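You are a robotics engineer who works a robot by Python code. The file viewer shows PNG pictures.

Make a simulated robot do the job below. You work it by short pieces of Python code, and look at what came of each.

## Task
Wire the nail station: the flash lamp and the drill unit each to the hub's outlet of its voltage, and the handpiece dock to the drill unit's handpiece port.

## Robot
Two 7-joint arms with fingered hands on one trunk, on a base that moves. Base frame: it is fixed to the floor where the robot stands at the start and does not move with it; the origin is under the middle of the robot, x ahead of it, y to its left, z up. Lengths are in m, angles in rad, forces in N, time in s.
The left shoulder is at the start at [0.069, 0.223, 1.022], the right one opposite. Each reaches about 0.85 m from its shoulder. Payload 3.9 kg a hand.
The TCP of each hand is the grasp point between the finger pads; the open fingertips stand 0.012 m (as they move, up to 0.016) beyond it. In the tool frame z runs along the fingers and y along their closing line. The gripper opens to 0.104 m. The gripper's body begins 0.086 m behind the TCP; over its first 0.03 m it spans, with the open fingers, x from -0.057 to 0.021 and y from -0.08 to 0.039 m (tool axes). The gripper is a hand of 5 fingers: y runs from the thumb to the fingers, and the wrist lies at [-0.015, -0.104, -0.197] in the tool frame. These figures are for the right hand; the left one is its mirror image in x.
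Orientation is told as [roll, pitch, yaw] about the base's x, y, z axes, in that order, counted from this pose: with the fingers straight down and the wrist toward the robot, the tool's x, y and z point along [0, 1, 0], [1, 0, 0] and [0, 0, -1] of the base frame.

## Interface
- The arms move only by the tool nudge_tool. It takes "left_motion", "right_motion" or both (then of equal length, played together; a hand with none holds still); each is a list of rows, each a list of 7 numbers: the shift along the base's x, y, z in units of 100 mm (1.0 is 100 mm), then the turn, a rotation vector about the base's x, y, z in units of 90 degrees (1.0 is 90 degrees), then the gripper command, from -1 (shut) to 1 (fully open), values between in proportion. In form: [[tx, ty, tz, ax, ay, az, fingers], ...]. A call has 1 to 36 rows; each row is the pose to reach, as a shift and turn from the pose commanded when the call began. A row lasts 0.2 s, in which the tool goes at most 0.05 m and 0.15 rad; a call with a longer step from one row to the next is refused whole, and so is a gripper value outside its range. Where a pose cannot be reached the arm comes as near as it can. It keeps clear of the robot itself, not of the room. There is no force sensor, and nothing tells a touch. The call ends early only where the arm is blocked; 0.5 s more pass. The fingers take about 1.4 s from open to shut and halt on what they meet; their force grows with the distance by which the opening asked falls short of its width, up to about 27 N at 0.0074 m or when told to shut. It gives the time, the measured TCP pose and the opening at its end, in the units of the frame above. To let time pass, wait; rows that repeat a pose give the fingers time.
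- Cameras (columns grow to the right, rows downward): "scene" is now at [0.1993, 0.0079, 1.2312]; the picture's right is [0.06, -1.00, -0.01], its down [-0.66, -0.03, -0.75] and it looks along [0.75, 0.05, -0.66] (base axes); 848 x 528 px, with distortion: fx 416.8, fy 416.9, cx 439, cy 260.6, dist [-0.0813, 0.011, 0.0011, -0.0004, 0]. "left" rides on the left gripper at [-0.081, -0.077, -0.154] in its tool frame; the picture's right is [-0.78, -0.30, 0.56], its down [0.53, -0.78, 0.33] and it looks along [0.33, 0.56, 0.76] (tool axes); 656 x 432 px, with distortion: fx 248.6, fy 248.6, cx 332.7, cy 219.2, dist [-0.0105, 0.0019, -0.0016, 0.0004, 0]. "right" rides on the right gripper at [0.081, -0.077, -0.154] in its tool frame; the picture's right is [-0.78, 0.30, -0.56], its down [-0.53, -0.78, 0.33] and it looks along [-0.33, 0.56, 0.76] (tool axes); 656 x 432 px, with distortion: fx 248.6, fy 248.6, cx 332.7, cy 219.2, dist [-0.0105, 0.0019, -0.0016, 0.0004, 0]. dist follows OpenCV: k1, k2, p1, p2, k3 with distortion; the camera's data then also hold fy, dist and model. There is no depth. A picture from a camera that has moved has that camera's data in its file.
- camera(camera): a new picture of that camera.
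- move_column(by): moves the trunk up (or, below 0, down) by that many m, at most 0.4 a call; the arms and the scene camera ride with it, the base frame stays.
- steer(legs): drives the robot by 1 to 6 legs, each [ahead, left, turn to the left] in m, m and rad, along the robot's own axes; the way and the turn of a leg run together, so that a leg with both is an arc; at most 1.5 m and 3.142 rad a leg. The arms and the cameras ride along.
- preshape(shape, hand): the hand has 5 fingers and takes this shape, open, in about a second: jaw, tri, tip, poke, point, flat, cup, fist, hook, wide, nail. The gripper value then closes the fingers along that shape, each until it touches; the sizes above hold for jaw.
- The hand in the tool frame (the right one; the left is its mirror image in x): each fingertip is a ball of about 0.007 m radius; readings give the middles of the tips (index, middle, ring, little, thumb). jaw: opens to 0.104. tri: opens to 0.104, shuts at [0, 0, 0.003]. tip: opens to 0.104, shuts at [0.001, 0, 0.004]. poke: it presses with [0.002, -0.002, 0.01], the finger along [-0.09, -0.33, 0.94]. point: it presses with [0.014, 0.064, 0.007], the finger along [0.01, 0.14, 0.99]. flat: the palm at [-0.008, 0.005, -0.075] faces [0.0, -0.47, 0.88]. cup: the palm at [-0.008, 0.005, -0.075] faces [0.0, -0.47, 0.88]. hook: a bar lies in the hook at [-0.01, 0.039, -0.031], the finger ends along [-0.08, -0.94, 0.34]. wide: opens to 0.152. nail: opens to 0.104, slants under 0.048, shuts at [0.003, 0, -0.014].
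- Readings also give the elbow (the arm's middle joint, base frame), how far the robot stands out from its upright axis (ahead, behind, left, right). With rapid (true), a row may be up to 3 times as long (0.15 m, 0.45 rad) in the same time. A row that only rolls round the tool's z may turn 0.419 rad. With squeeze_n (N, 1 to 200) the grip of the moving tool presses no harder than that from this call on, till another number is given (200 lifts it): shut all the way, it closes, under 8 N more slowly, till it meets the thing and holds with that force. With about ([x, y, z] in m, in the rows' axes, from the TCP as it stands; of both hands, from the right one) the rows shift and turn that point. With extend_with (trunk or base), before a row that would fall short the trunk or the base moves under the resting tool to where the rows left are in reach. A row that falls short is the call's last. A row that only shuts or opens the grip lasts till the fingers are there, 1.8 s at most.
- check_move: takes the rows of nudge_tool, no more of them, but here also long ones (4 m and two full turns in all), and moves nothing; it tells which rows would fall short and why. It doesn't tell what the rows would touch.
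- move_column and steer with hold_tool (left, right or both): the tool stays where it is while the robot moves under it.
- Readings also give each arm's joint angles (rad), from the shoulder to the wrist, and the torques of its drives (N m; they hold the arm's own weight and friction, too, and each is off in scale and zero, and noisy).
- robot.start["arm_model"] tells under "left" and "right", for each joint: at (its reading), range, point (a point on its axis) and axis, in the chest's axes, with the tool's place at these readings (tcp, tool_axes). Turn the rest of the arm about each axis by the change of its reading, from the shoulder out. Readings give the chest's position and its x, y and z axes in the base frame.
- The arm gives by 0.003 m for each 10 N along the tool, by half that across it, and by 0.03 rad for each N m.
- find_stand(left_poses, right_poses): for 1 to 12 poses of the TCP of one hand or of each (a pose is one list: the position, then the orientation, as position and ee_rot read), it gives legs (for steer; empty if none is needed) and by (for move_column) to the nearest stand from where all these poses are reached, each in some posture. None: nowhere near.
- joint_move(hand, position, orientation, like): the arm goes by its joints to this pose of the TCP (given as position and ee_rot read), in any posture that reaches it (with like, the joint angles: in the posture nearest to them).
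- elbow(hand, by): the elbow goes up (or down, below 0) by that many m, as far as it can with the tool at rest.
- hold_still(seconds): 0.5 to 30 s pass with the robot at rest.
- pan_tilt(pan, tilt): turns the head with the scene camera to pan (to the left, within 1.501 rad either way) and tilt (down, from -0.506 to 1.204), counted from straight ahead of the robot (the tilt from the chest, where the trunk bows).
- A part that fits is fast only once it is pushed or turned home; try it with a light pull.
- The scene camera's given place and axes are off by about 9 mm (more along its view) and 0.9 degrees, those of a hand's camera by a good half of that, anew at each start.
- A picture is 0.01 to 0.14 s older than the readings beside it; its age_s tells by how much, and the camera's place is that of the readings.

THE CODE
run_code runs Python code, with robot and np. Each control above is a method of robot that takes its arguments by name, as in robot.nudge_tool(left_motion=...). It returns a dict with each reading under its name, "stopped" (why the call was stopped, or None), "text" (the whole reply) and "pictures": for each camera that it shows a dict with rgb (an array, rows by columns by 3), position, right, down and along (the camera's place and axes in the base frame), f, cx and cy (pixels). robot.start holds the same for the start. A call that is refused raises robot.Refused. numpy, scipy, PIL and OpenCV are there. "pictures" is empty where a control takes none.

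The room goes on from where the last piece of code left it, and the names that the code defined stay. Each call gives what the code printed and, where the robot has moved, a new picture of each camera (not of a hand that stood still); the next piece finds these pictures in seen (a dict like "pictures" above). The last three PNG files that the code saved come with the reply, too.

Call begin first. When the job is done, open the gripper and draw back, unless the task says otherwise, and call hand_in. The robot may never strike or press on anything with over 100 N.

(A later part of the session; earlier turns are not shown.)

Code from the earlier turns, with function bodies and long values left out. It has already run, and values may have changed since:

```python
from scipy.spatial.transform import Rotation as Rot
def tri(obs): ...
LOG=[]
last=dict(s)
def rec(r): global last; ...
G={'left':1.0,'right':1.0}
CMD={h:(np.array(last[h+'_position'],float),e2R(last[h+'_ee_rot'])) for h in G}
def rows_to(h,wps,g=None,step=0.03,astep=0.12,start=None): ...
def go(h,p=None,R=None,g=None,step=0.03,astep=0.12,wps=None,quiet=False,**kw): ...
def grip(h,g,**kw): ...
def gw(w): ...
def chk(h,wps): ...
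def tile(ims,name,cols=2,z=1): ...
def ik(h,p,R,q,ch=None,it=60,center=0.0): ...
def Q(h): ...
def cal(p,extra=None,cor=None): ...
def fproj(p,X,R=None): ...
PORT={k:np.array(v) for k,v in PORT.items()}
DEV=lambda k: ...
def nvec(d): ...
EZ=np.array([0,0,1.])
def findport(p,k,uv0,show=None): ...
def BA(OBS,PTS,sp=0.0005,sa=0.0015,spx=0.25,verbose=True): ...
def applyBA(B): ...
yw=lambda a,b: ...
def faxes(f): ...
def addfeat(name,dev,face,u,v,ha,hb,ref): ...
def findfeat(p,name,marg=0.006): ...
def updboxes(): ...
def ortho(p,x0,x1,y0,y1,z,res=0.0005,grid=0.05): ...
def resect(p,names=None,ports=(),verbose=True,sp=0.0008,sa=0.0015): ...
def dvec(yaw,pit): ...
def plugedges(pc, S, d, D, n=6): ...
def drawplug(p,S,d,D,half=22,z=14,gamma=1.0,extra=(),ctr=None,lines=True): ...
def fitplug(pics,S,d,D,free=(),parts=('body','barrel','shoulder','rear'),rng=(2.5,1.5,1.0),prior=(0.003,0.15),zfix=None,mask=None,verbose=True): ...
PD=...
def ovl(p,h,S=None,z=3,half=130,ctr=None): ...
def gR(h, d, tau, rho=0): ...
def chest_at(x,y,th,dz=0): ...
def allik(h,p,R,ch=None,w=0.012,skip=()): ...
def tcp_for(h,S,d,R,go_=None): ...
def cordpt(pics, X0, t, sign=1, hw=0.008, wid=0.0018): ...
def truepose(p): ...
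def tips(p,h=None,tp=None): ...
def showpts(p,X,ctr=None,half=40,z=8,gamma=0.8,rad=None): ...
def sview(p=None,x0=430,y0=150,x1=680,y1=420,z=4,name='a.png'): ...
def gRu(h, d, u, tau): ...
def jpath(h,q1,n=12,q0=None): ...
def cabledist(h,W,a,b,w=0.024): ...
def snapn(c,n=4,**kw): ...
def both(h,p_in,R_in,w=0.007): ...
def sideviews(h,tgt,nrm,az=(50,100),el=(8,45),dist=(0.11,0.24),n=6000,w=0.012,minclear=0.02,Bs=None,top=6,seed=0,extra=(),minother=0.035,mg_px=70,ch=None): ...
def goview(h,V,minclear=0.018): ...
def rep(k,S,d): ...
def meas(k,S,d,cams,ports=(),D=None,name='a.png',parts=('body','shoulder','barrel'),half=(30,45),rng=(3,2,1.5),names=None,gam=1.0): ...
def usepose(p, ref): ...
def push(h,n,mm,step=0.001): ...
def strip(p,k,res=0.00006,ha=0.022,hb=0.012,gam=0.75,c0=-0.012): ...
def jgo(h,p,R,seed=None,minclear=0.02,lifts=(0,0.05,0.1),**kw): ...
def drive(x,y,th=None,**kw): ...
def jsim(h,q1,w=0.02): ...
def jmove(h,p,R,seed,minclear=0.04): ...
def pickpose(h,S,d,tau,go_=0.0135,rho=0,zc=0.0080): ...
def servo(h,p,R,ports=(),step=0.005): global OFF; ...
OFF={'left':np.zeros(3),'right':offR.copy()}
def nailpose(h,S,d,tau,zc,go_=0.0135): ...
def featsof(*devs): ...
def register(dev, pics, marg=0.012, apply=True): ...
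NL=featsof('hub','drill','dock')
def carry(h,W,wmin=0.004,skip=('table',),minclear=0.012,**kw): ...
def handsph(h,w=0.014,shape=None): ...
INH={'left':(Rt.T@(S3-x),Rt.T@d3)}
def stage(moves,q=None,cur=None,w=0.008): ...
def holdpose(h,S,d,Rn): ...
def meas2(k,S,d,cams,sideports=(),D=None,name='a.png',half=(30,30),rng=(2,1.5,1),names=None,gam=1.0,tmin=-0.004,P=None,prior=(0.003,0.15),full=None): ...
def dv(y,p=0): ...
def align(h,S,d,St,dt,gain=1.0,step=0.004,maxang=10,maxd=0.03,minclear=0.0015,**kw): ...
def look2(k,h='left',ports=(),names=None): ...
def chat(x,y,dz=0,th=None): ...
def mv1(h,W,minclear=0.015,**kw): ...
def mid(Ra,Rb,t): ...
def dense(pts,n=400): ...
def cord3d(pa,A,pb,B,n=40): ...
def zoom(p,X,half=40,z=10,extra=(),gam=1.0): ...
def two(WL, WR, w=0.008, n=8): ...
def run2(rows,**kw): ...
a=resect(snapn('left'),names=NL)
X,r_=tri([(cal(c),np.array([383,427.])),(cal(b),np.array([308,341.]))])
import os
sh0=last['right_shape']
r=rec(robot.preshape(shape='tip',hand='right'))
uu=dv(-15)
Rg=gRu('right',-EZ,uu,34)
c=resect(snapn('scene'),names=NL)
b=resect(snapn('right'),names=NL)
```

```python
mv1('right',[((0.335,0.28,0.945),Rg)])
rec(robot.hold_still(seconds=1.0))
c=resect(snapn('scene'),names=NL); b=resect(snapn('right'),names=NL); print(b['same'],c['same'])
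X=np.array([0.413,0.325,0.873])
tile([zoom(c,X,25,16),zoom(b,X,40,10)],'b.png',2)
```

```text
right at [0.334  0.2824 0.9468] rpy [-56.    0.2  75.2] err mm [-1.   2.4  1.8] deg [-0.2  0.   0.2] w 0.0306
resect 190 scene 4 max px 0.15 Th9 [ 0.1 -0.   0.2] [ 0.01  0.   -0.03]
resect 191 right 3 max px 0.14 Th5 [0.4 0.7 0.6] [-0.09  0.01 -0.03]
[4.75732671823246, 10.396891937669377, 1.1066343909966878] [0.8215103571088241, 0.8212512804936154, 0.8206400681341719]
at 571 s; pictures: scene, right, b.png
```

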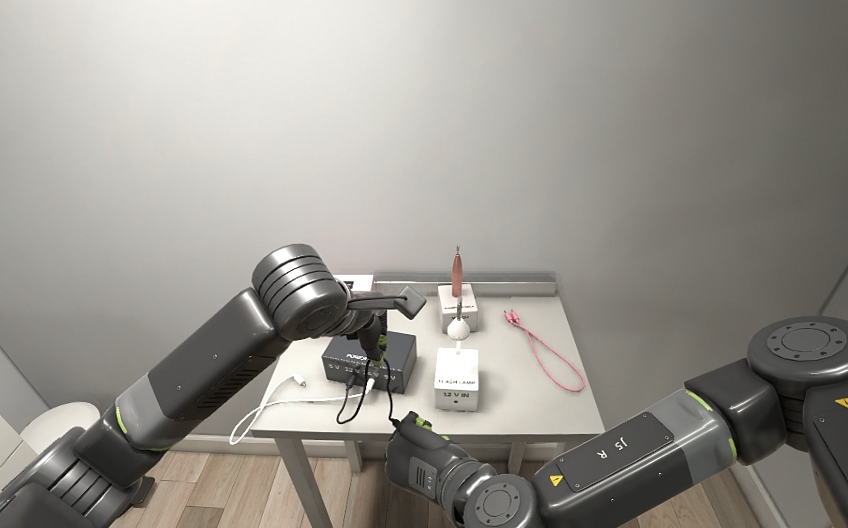

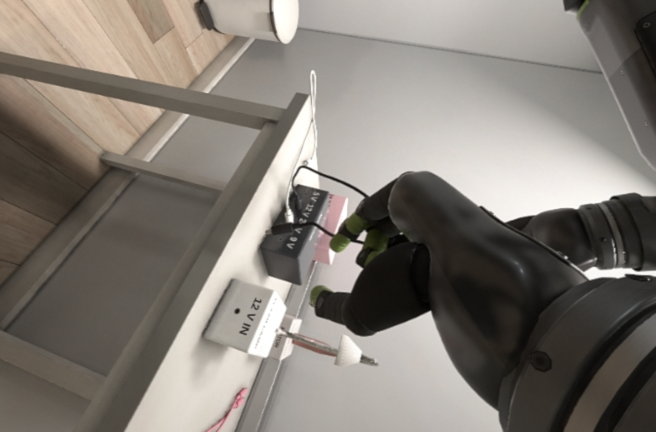

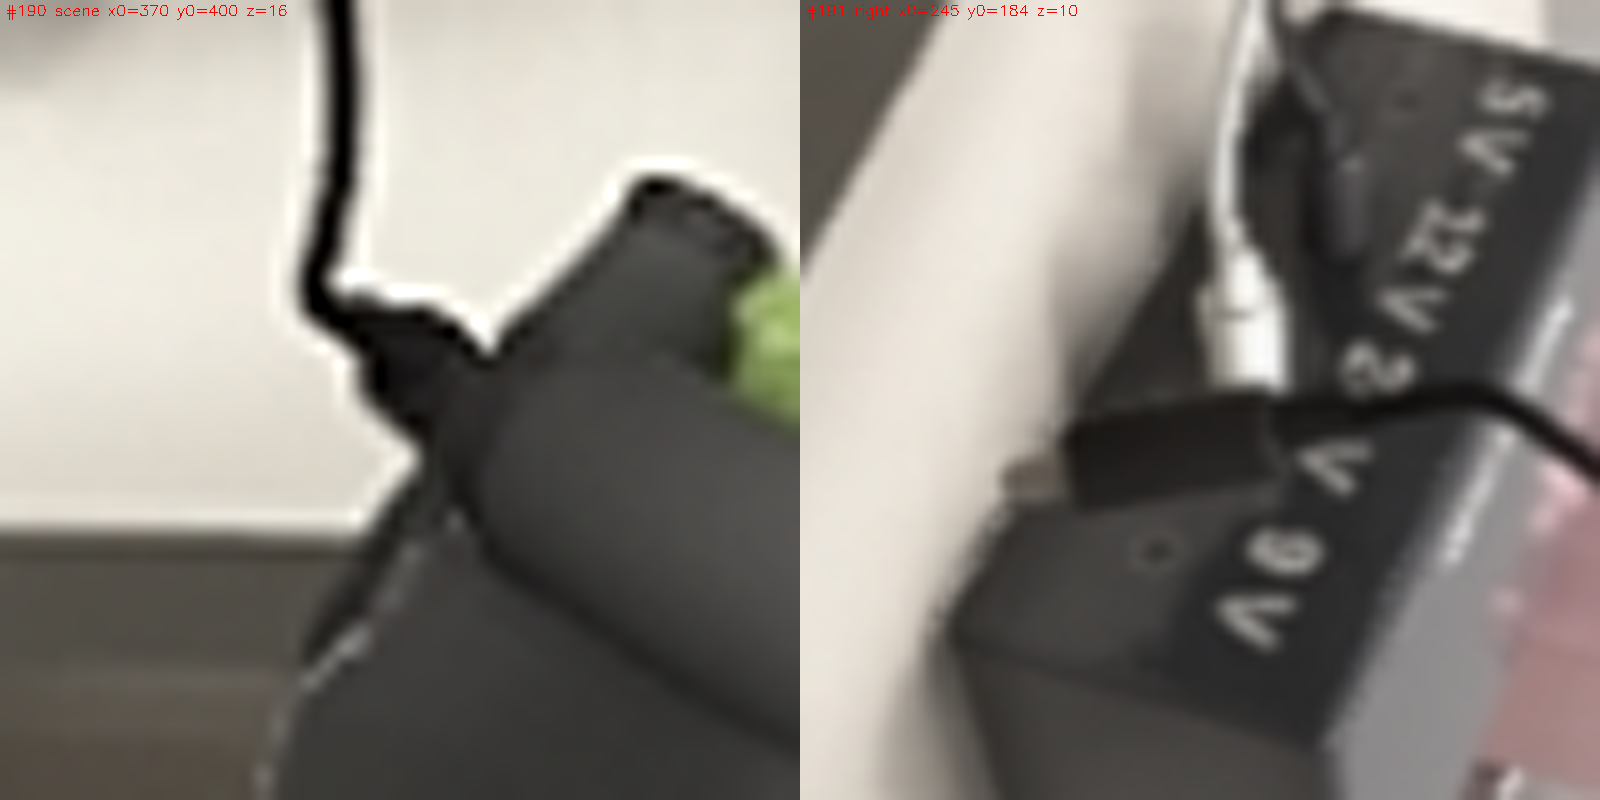

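```python
c=LOG[188]
Rr,r1=tri([(cal(c),np.array([394.5,421.7])),(cal(b),np.array([291.35,227.25]))])
S,r2=tri([(cal(c),np.array([402.5,428.5])),(cal(b),np.array([272.05,230.55]))]); print(r1,r2,np.linalg.norm(S-Rr))
d=(S-Rr)/np.linalg.norm(S-Rr); print(S,d)
S,d,_=fitplug([b,c],S,d,PD['big'],parts=('body','shoulder','barrel','tip'),rng=(2.5,2,1.5)); print(d)
tile([drawplug(c,S,d,PD['big'],20,20),drawplug(b,S,d,PD['big'],25,16,gamma=0.6)],'a.png',2)
```

```text
[array([ 0.5, -0.2]), array([ 0.1, -0.7])] [array([ 0., -0.]), array([ 0., -0.])] 0.022542990777753482
[0.4147 0.3143 0.8595] [-0.054  -0.4902 -0.8699]
plug S [0.4158 0.3147 0.8595] yaw/pitch [-82.5 -63.1] {} n [44, 40] med 0.61
[ 0.0592 -0.4482 -0.892 ]
at 571 s; pictures: a.png
```

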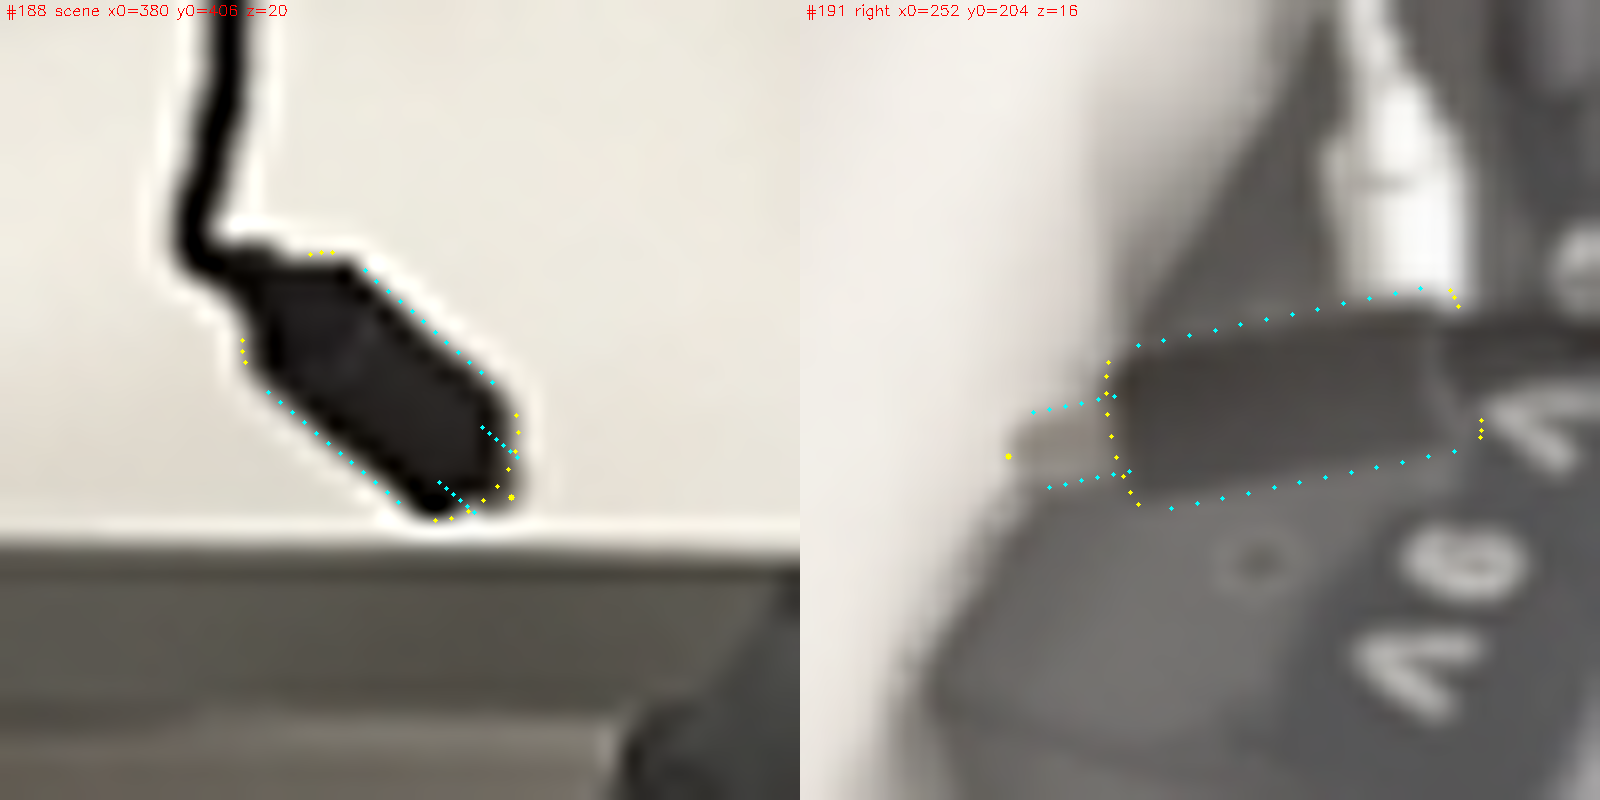

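```python
dd=np.array([0.03,-0.455,-0.89]); dd/=np.linalg.norm(dd); Sg=S.copy()
Rg=gRu('right',dd,dv(-15),34); pg=tcp_for('right',Sg,dd,Rg,0.014); uu=Rg[:,2]-dd*(Rg[:,2]@dd); uu/=np.linalg.norm(uu); print(pg,uu)
q,cur=stage([('right',[(pg-uu*0.06,Rg),(pg,Rg)])],w=0.03)
n,l=nvec('lamp')
for rho in (25,40):
  Ri=gR('right',n,34,rho); pi_=tcp_for('right',PORT['lamp'],n,Ri,0.014)
  print('angle',np.degrees(Rot.from_matrix(Ri@Rg.T).magnitude()))
  # left out of the way first
  qq=dict(q); cc=dict(cur); qq['left']=ik('left',np.array([0.42,0.52,1.08]),CMD['left'][1],Q('left'))[0]
  WB=[((0.40,0.28,0.9),mid(Rg,Ri,0.5)),(pi_-n*0.06+EZ*0.03,Ri),(pi_,Ri)]
  stage([('right',WB)],qq,cc); print(chk('right',rows_to('right',[(pg,Rg)]+[(np.array(p),R) for p,R in WB],step=0.1,astep=0.4))[:300])
```

```text
[0.4125 0.3225 0.8733] [ 0.972  -0.1942  0.132 ]
right [ 1.14  0.13 -1.83  1.63  0.08 -1.15 -0.1 ] 0.0 (0.0614, 'table', 15, 7) 0.059 sep 0.158
angle 144.47461975110346
right [ 1.4   0.07 -2.07  1.28  0.98 -1.25 -2.84] 0.0 (0.0054, 'lamp', 15, 25) 0.132 sep 0.236
every row is in reach
right fingertips at the last pose, as now bent (base frame): [[0.462, 0.2, 0.821], [0.428, 0.215, 0.866], [0.411, 0.222, 0.866], [0.399, 0.226, 0.865], [0.469, 0.24, 0.841]]
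angle 133.88477605674018
right [ 1.4   0.22 -2.05  1.41  0.92 -1.02 -2.73] 0.0 (0.0054, 'lamp', 15, 23) 0.133 sep 0.237
every row is in reach
right fingertips at the last pose, as now bent (base frame): [[0.462, 0.203, 0.816], [0.426, 0.207, 0.861], [0.409, 0.213, 0.862], [0.397, 0.217, 0.862], [0.469, 0.237, 0.846]]
at 571 s; pictures: scene
```

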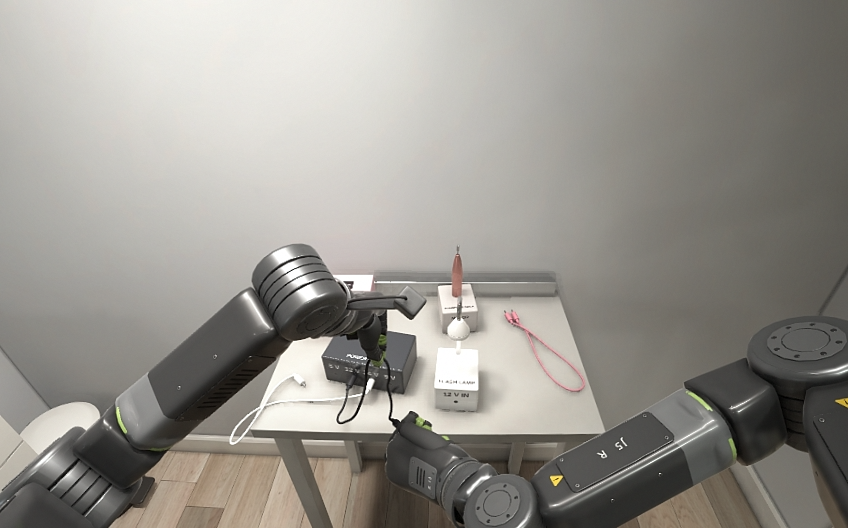

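```python
OFF['right']=np.zeros(3)
ok=mv1('right',[(pg-uu*0.06,Rg)]); b1=resect(snapn('right'),names=NL)
ok=ok and mv1('right',[(pg-uu*0.025,Rg)],step=0.01); b2=resect(snapn('right'),names=NL); a=resect(snapn('left'),names=NL)
S2,d2,_=fitplug([b,c,b1,b2],S,d,PD['big'],parts=('body','shoulder','barrel','tip'),rng=(2.5,2,1.5)); print(d2, (truepose(b2)[0]-CMD['right'][0])*1e3)
tile([drawplug(b1,S2,d2,PD['big'],40,10,gamma=0.6),drawplug(b2,S2,d2,PD['big'],40,10,gamma=0.6)],'a.png',2)
```

```text
right at [0.3556 0.3362 0.8653] rpy [-64.1  26.1  75.1] err mm [ 1.5  2.  -0.1] deg [-0.2  0.4 -0.1] w 0.0306
resect 192 right 1 max px 0.03 Th24 [ 0.1  1.2 -0.2] [-0.09  0.01  0.  ]
right at [0.3867 0.3284 0.8713] rpy [-64.1  26.1  75.1] err mm [-1.5  1.   1.3] deg [-0.2  0.4 -0.1] w 0.0306
resect 193 right 2 max px 0.09 Th12 [0.4 0.4 0.1] [-0.04  0.02  0.01]
resect 194 left 4 max px 0.1 TkB [-0.4  0.6 -0.1] [-0.04 -0.01  0.04]
plug S [0.4164 0.3152 0.8591] yaw/pitch [-81.6 -63.8] {} n [44, 38, 24, 42] med 0.75
[ 0.0646 -0.4372 -0.897 ] [-2.5689  1.6528  1.4666]
at 573 s; pictures: scene, right, a.png
```

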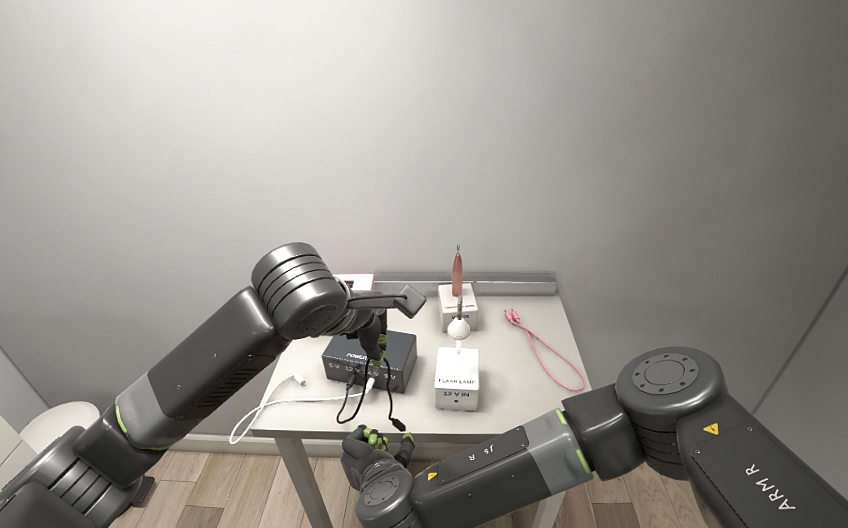

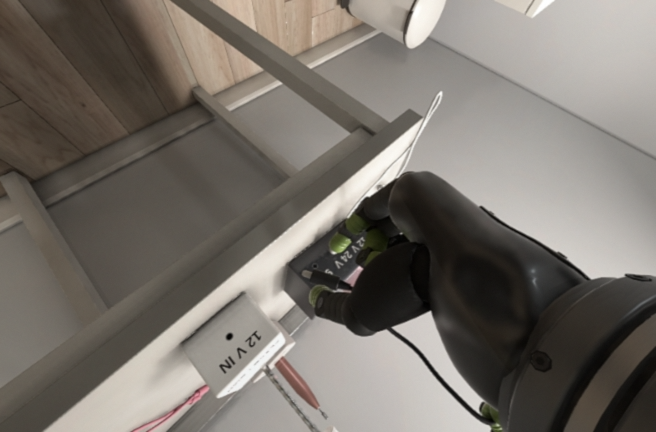

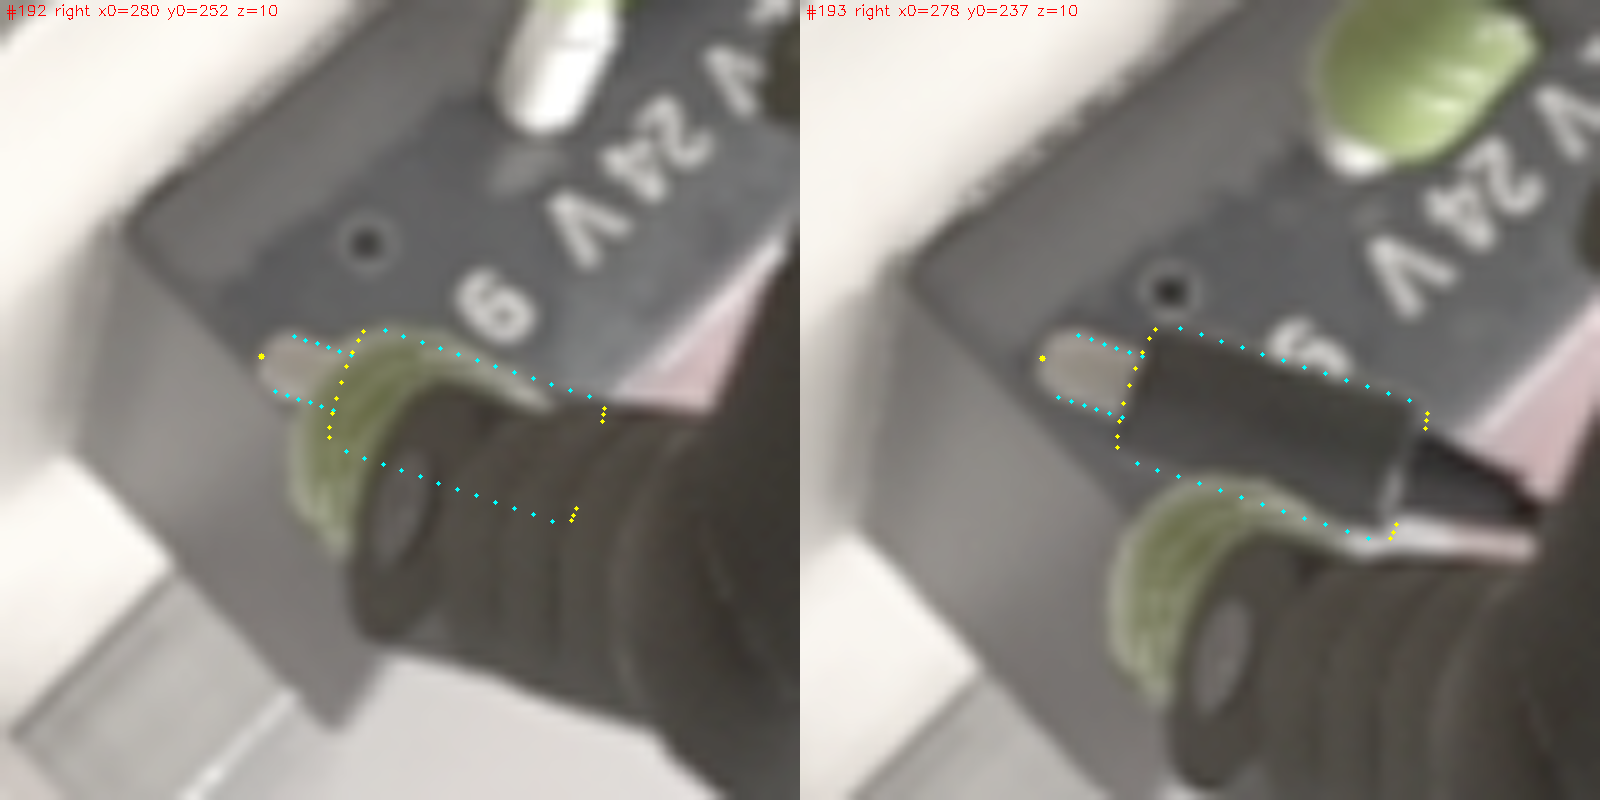

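```python
c=resect(snapn('scene'),names=NL)
S2,d2,_=fitplug([b2,c],S2,d2,PD['big'],parts=('body','shoulder','barrel','tip'),rng=(1.5,1.0)); print(d2)
dd=(d2+dd)/2; dd/=np.linalg.norm(dd); Rg=gRu('right',dd,dv(-15),34); pg=tcp_for('right',S2,dd,Rg,0.0145)
OFF['right']=CMD['right'][0]-truepose(b2)[0]
go('right',pg+OFF['right'],Rg,step=0.006)
b=resect(snapn('right'),names=NL,ports=('h9',)); c=resect(snapn('scene'),names=NL); tp=tips(b); x,Rt=truepose(b)
S3,d3,_=fitplug([b,c],S2,d2,PD['big'],parts=('body','shoulder','barrel','tip'),rng=(1.5,1.0))
e=tp.mean(0)-S3; print('tips rel shoulder: along',e@d3*1e3,'u',e@uu*1e3,'y',e@Rt[:,1]*1e3)
tile([drawplug(b,S3,d3,PD['big'],40,10,extra=list(tp),gamma=0.6),drawplug(c,S3,d3,PD['big'],25,16,extra=list(tp))],'a.png',2)
```

```text
resect 195 scene 4 max px 0.13 ThubA [0.1 0.  0.1] [-0.01  0.01 -0.04]
plug S [0.416  0.3153 0.8593] yaw/pitch [-80.2 -63.4] {} n [40, 36] med 0.64
[ 0.0759 -0.4406 -0.8945]
right at [0.4156 0.3226 0.8734] rpy [-65.6  25.6  75.1] err mm [0.8 1.1 1.3] deg [-0.4  0.1  0.1] w 0.0306
resect 196 nothing
resect 197 scene 4 max px 0.13 Th9 [0.1 0.  0.1] [-0.01  0.01 -0.04]
plug S [0.4165 0.3168 0.861 ] yaw/pitch [-80.4 -63.6] {} n [30, 35] med 0.49
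tips rel shoulder: along -10.542362116161057 u 1.783980456411635 y -1.1591821941321017
at 575 s; pictures: scene, right, a.png
```

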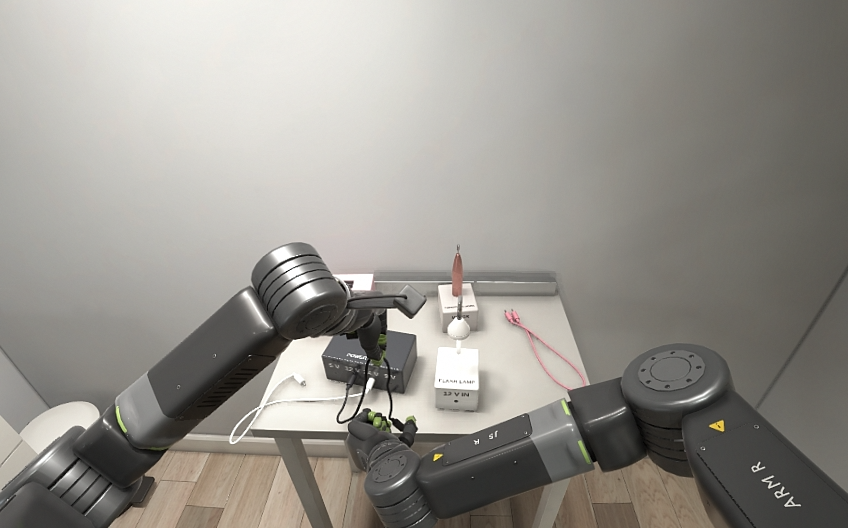

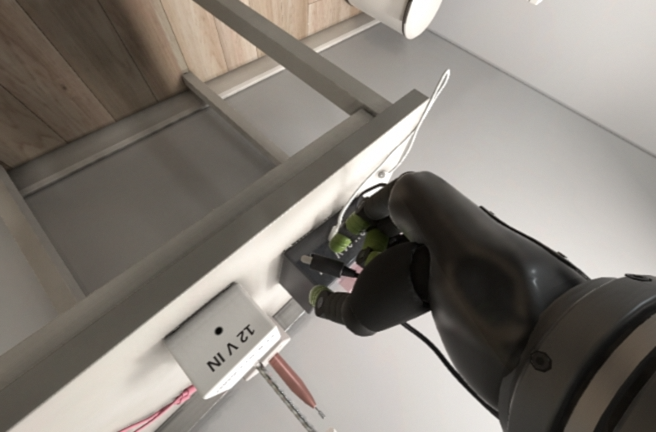

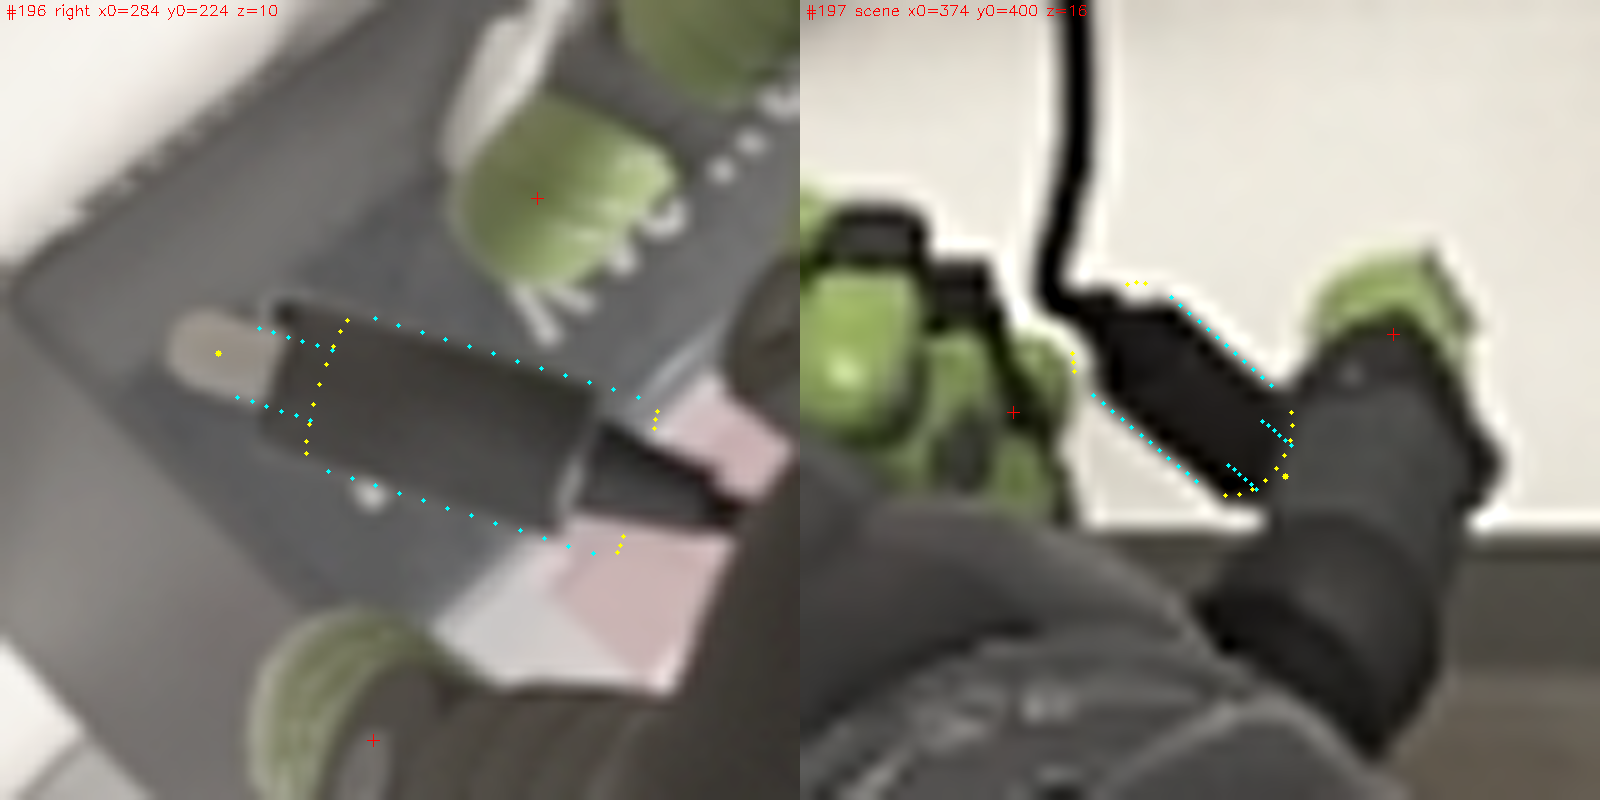

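```python
go('right',CMD['right'][0]-uu*0.0005+Rt[:,1]*0.0005,step=0.002)
grip('right',gw(0.02),squeeze_n=10); grip('right',-1,squeeze_n=10); print(last['right_fingertips'])
b=resect(snapn('right'),names=NL); c=resect(snapn('scene'),names=NL); tp=tips(b)
tile([drawplug(b,S2,d2,PD['big'],40,10,extra=list(tp),gamma=0.6),drawplug(c,S2,d2,PD['big'],25,16,extra=list(tp))],'a.png',2)
```

```text
right at [0.4154 0.3228 0.8732] rpy [-65.6  25.6  75.1] err mm [0.9 0.7 1.4] deg [-0.4  0.1  0.1] w 0.0306
right at [0.4162 0.3237 0.8726] rpy [-65.6  25.6  75.1] err mm [1.7 1.6 0.8] deg [-0.4  0.1  0.1] w 0.0209
right at [0.4162 0.3236 0.8727] rpy [-65.6  25.6  75.1] err mm [1.7 1.5 0.9] deg [-0.4  0.1  0.1] w 0.0078
[[0.0015, 0.0094, 0.0038], [-0.0085, -0.0035, -0.053], [-0.0251, -0.0076, -0.0606], [-0.0358, -0.0081, -0.0666], [-0.0001, -0.0113, 0.0015]]
resect 198 nothing
resect 199 scene 3 max px 0.08 ThubA [0.1 0.1 0. ] [-0.02  0.02  0.  ]
at 578 s; pictures: scene, right, a.png
```

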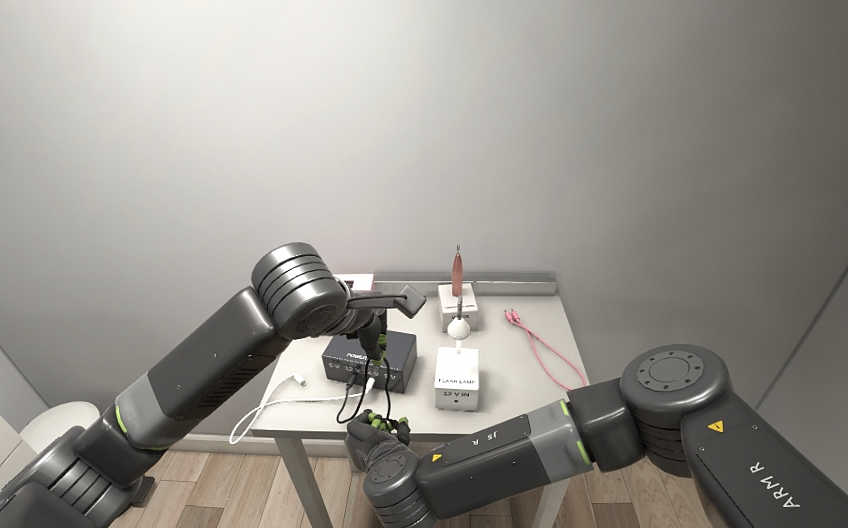

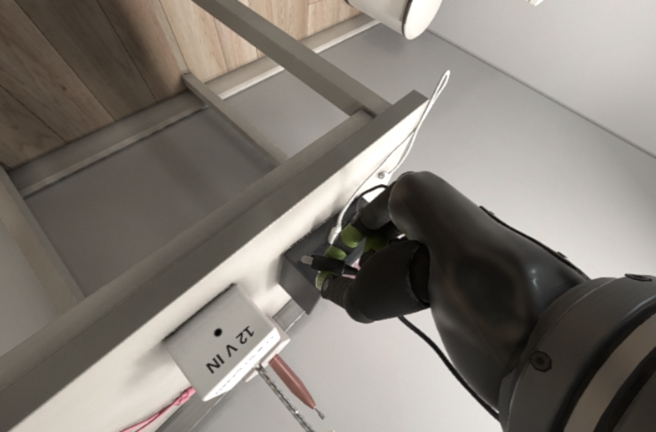

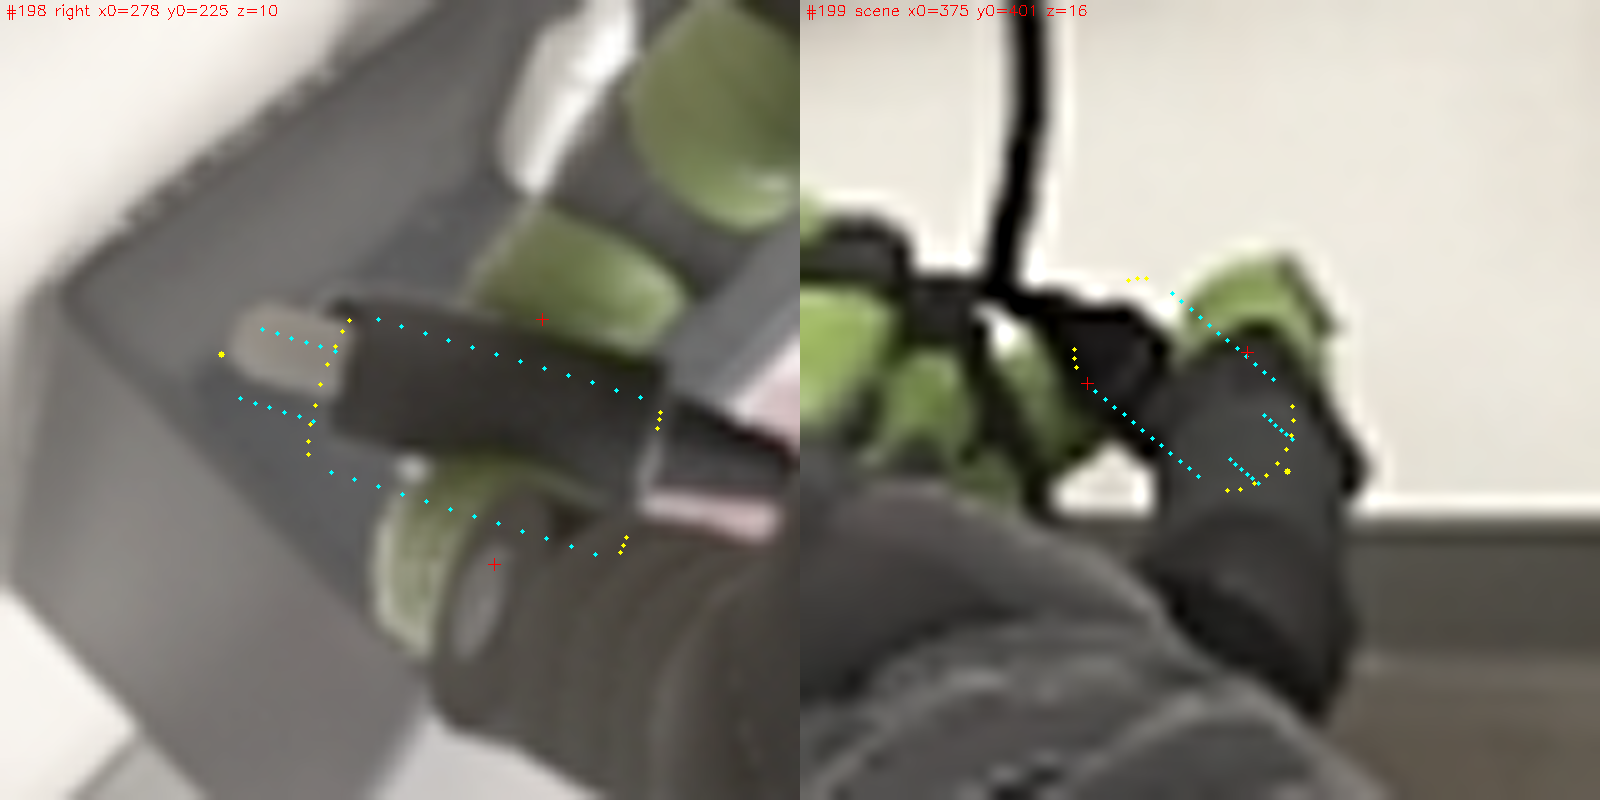

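```python
x,Rt=truepose(b); INH['right']=(Rg.T@(S2-pg),Rg.T@dd); print(INH['right'])
Ri=gR('right',n,34,40); pi_=tcp_for('right',PORT['lamp'],n,Ri,0.014); RL=CMD['left'][1]
WL=[((0.44,0.37,0.98),RL),((0.43,0.37,0.92),RL)]
WR=[((0.40,0.29,0.88),mid(Rg,Ri,0.4)),((0.39,0.255,0.88),mid(Rg,Ri,0.8))]
rows,ok=two(WL,WR,n=16)
print(np.round([np.linalg.norm(r[0]+r[1]@(INH['right'][0]-INH['right'][1]*0.033)-l_[0]) for l_,r in zip(rows['left'],rows['right'])][::4],3))
if ok: run2(rows)
```

```text
(array([0.012 , 0.    , 0.0116]), array([ 0.829 , -0.    ,  0.5592]))
err 0.0 (0.0645, 'table', 15, 'right', 0) other 0.032 sep [0.126 0.156 0.128] [ 1.01  0.71 -1.23  1.87  0.65 -1.21  1.06] [ 1.32  0.35 -1.85  1.8   0.76 -1.2  -2.18]
[0.14  0.13  0.124 0.121 0.121 0.118 0.118 0.12 ]
left [0.4293 0.3694 0.9196] [-0.7 -0.6 -0.4] 0.0001
right [0.3899 0.2564 0.8801] [-0.1  1.4  0.1] 0.0063
at 585 s; pictures: scene, right, left
```

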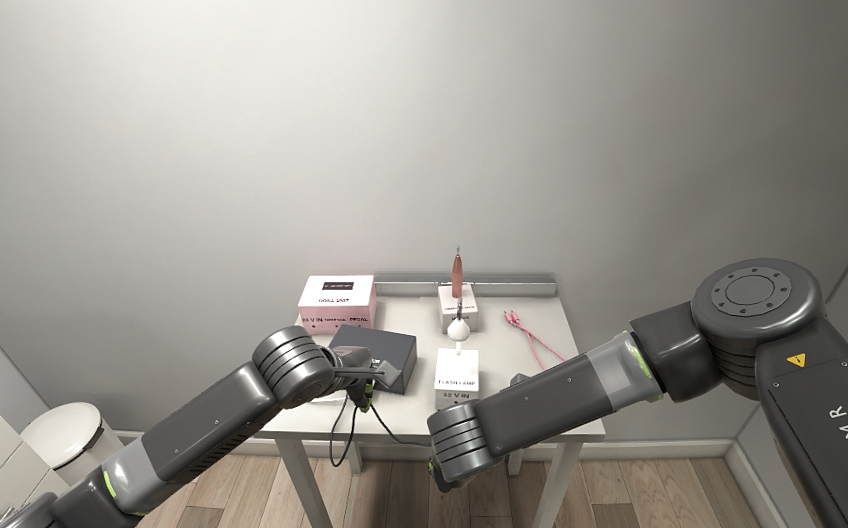

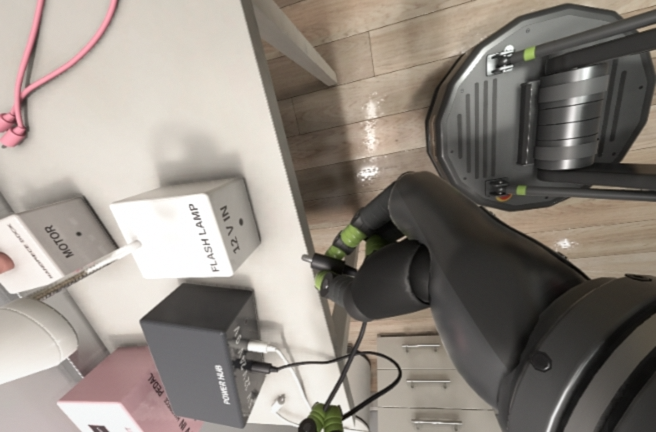

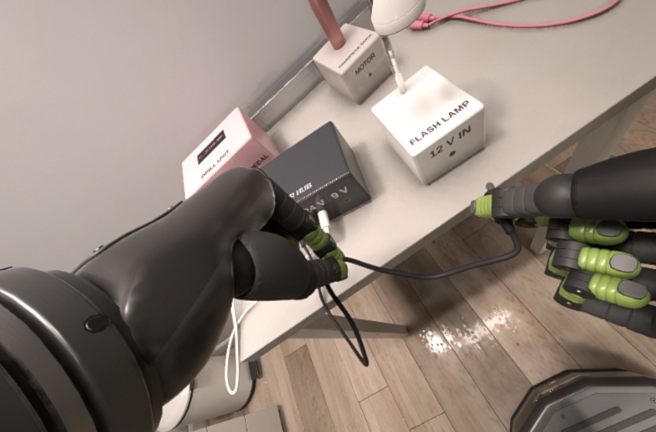

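```python
a0=resect(snapn('left'),names=NL); b0=resect(snapn('right'),names=NL)
grip('left',gw(0.03)); p,R=CMD['left']; mv1('left',[(p+np.array([0,0.03,0.06]),R)],step=0.015)
ph,Rh=holdpose('right',PORT['lamp']-n*0.045+EZ*0.003,n,Ri)
ok=carry('right',[(ph,Rh)],minclear=0.01,astep=0.06)
a=resect(snapn('left'),names=NL); b=resect(snapn('right'),names=NL)
obs=[]
for p in (a0,b0,a,b,LOG[191],LOG[193]):
    u0=fproj(cal(p),PORT['lamp'])[0]; u_,cc=findport(p,'lamp',u0); print(p['id'],u0.round(2),(u_-u0).round(2),round(cc,2))
```

```text
resect 200 left 10 max px 0.09 TdrD [ 0.2  0.1 -0.2] [0.   0.05 0.09]
resect 201 right 7 max px 0.2 TkC [-0.5  1.3 -0.4] [ 0.03 -0.09 -0.09]
left at [0.4293 0.3693 0.9197] rpy [ -5.   -0.1 -14.9] err mm [-0.7 -0.7 -0.3] deg [-0.  -0.1  0.1] w 0.0327
left at [0.4311 0.4006 0.9797] rpy [ -5.   -0.1 -14.9] err mm [ 1.1  0.6 -0.3] deg [-0.  -0.1  0.1] w 0.0327
right at [0.419  0.2274 0.8362] rpy [  34.    39.7 -101.6] err mm [-0.   1.7  1. ] deg [-0.3  0.1 -0.1] w 0.0003
GRIP? 0.0003
resect 202 left 10 max px 0.09 ThubA [0.2 0.6 0.3] [-0.    0.02  0.11]
resect 203 right 2 max px 0.06 TkA [-0.2  0.5 -0.5] [-0.03 -0.03 -0.02]
200 [452.38 153.12] [-0.45  0.08] 0.98
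201 [240.73 221.25] [-0.15  0.24] 0.98
202 [476.75 163.79] [-0.47  0.09] 0.97
203 [260.8  243.11] [-1.01 -0.1 ] 0.97
191 [236.83 310.67] [-0.07  0.  ] 0.99
193 [229.55 335.68] [-0.59  0.42] 0.99
at 595 s; pictures: scene, right, left
```

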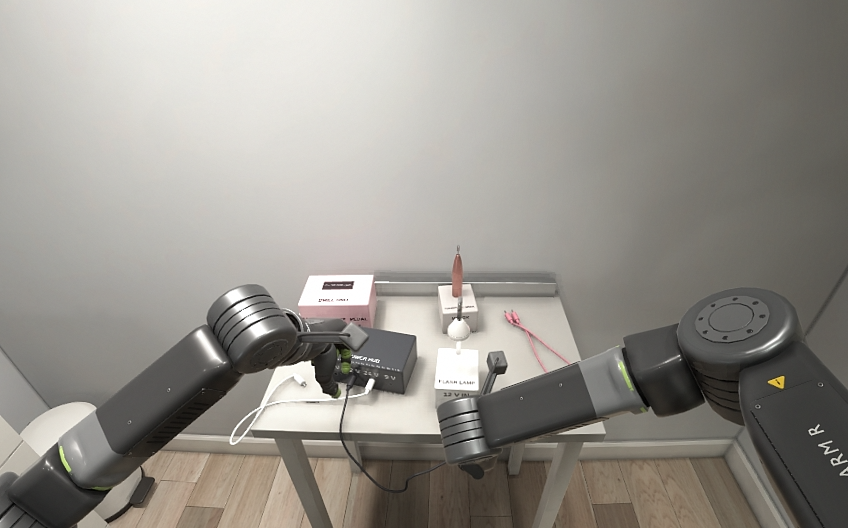

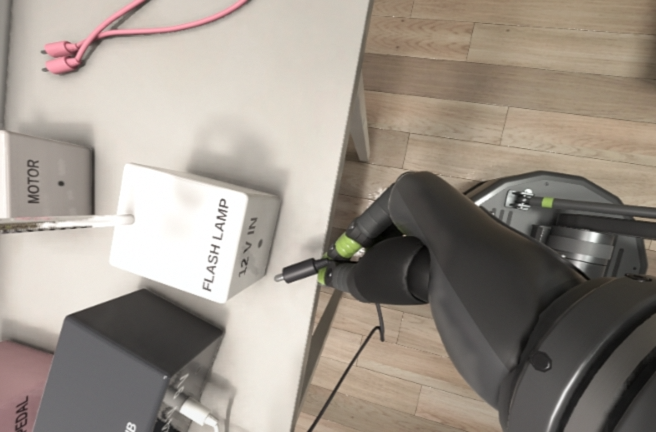

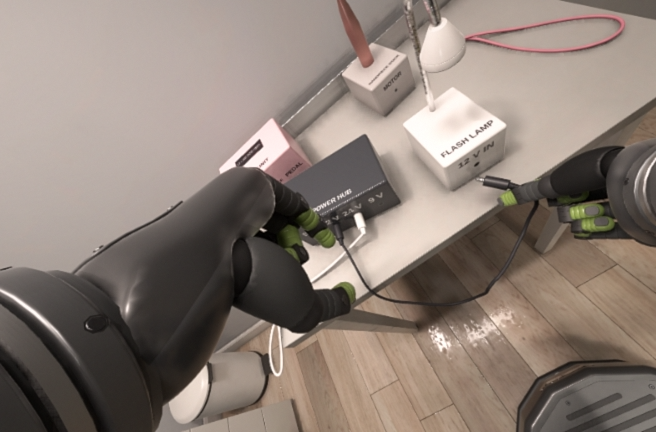

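```python
print(last['right_fingertips'])
tile([zoom(b,CMD['right'][0]+n*0.01,50,8,gam=0.7),zoom(a,CMD['right'][0]+n*0.01,40,10,gam=0.7)],'a.png',2)
tile([zoom(b0,np.array(b0['rd']['right_position']),50,8,gam=0.7),zoom(a0,np.array(b0['rd']['right_position']),40,10,gam=0.7)],'b.png',2)
```

```text
[[0.0025, 0.0035, 0.0037], [-0.0082, -0.0037, -0.0561], [-0.0242, -0.0055, -0.0625], [-0.0356, -0.0059, -0.0695], [-0.0001, -0.0055, 0.0038]]
at 595 s; pictures: a.png, b.png
```

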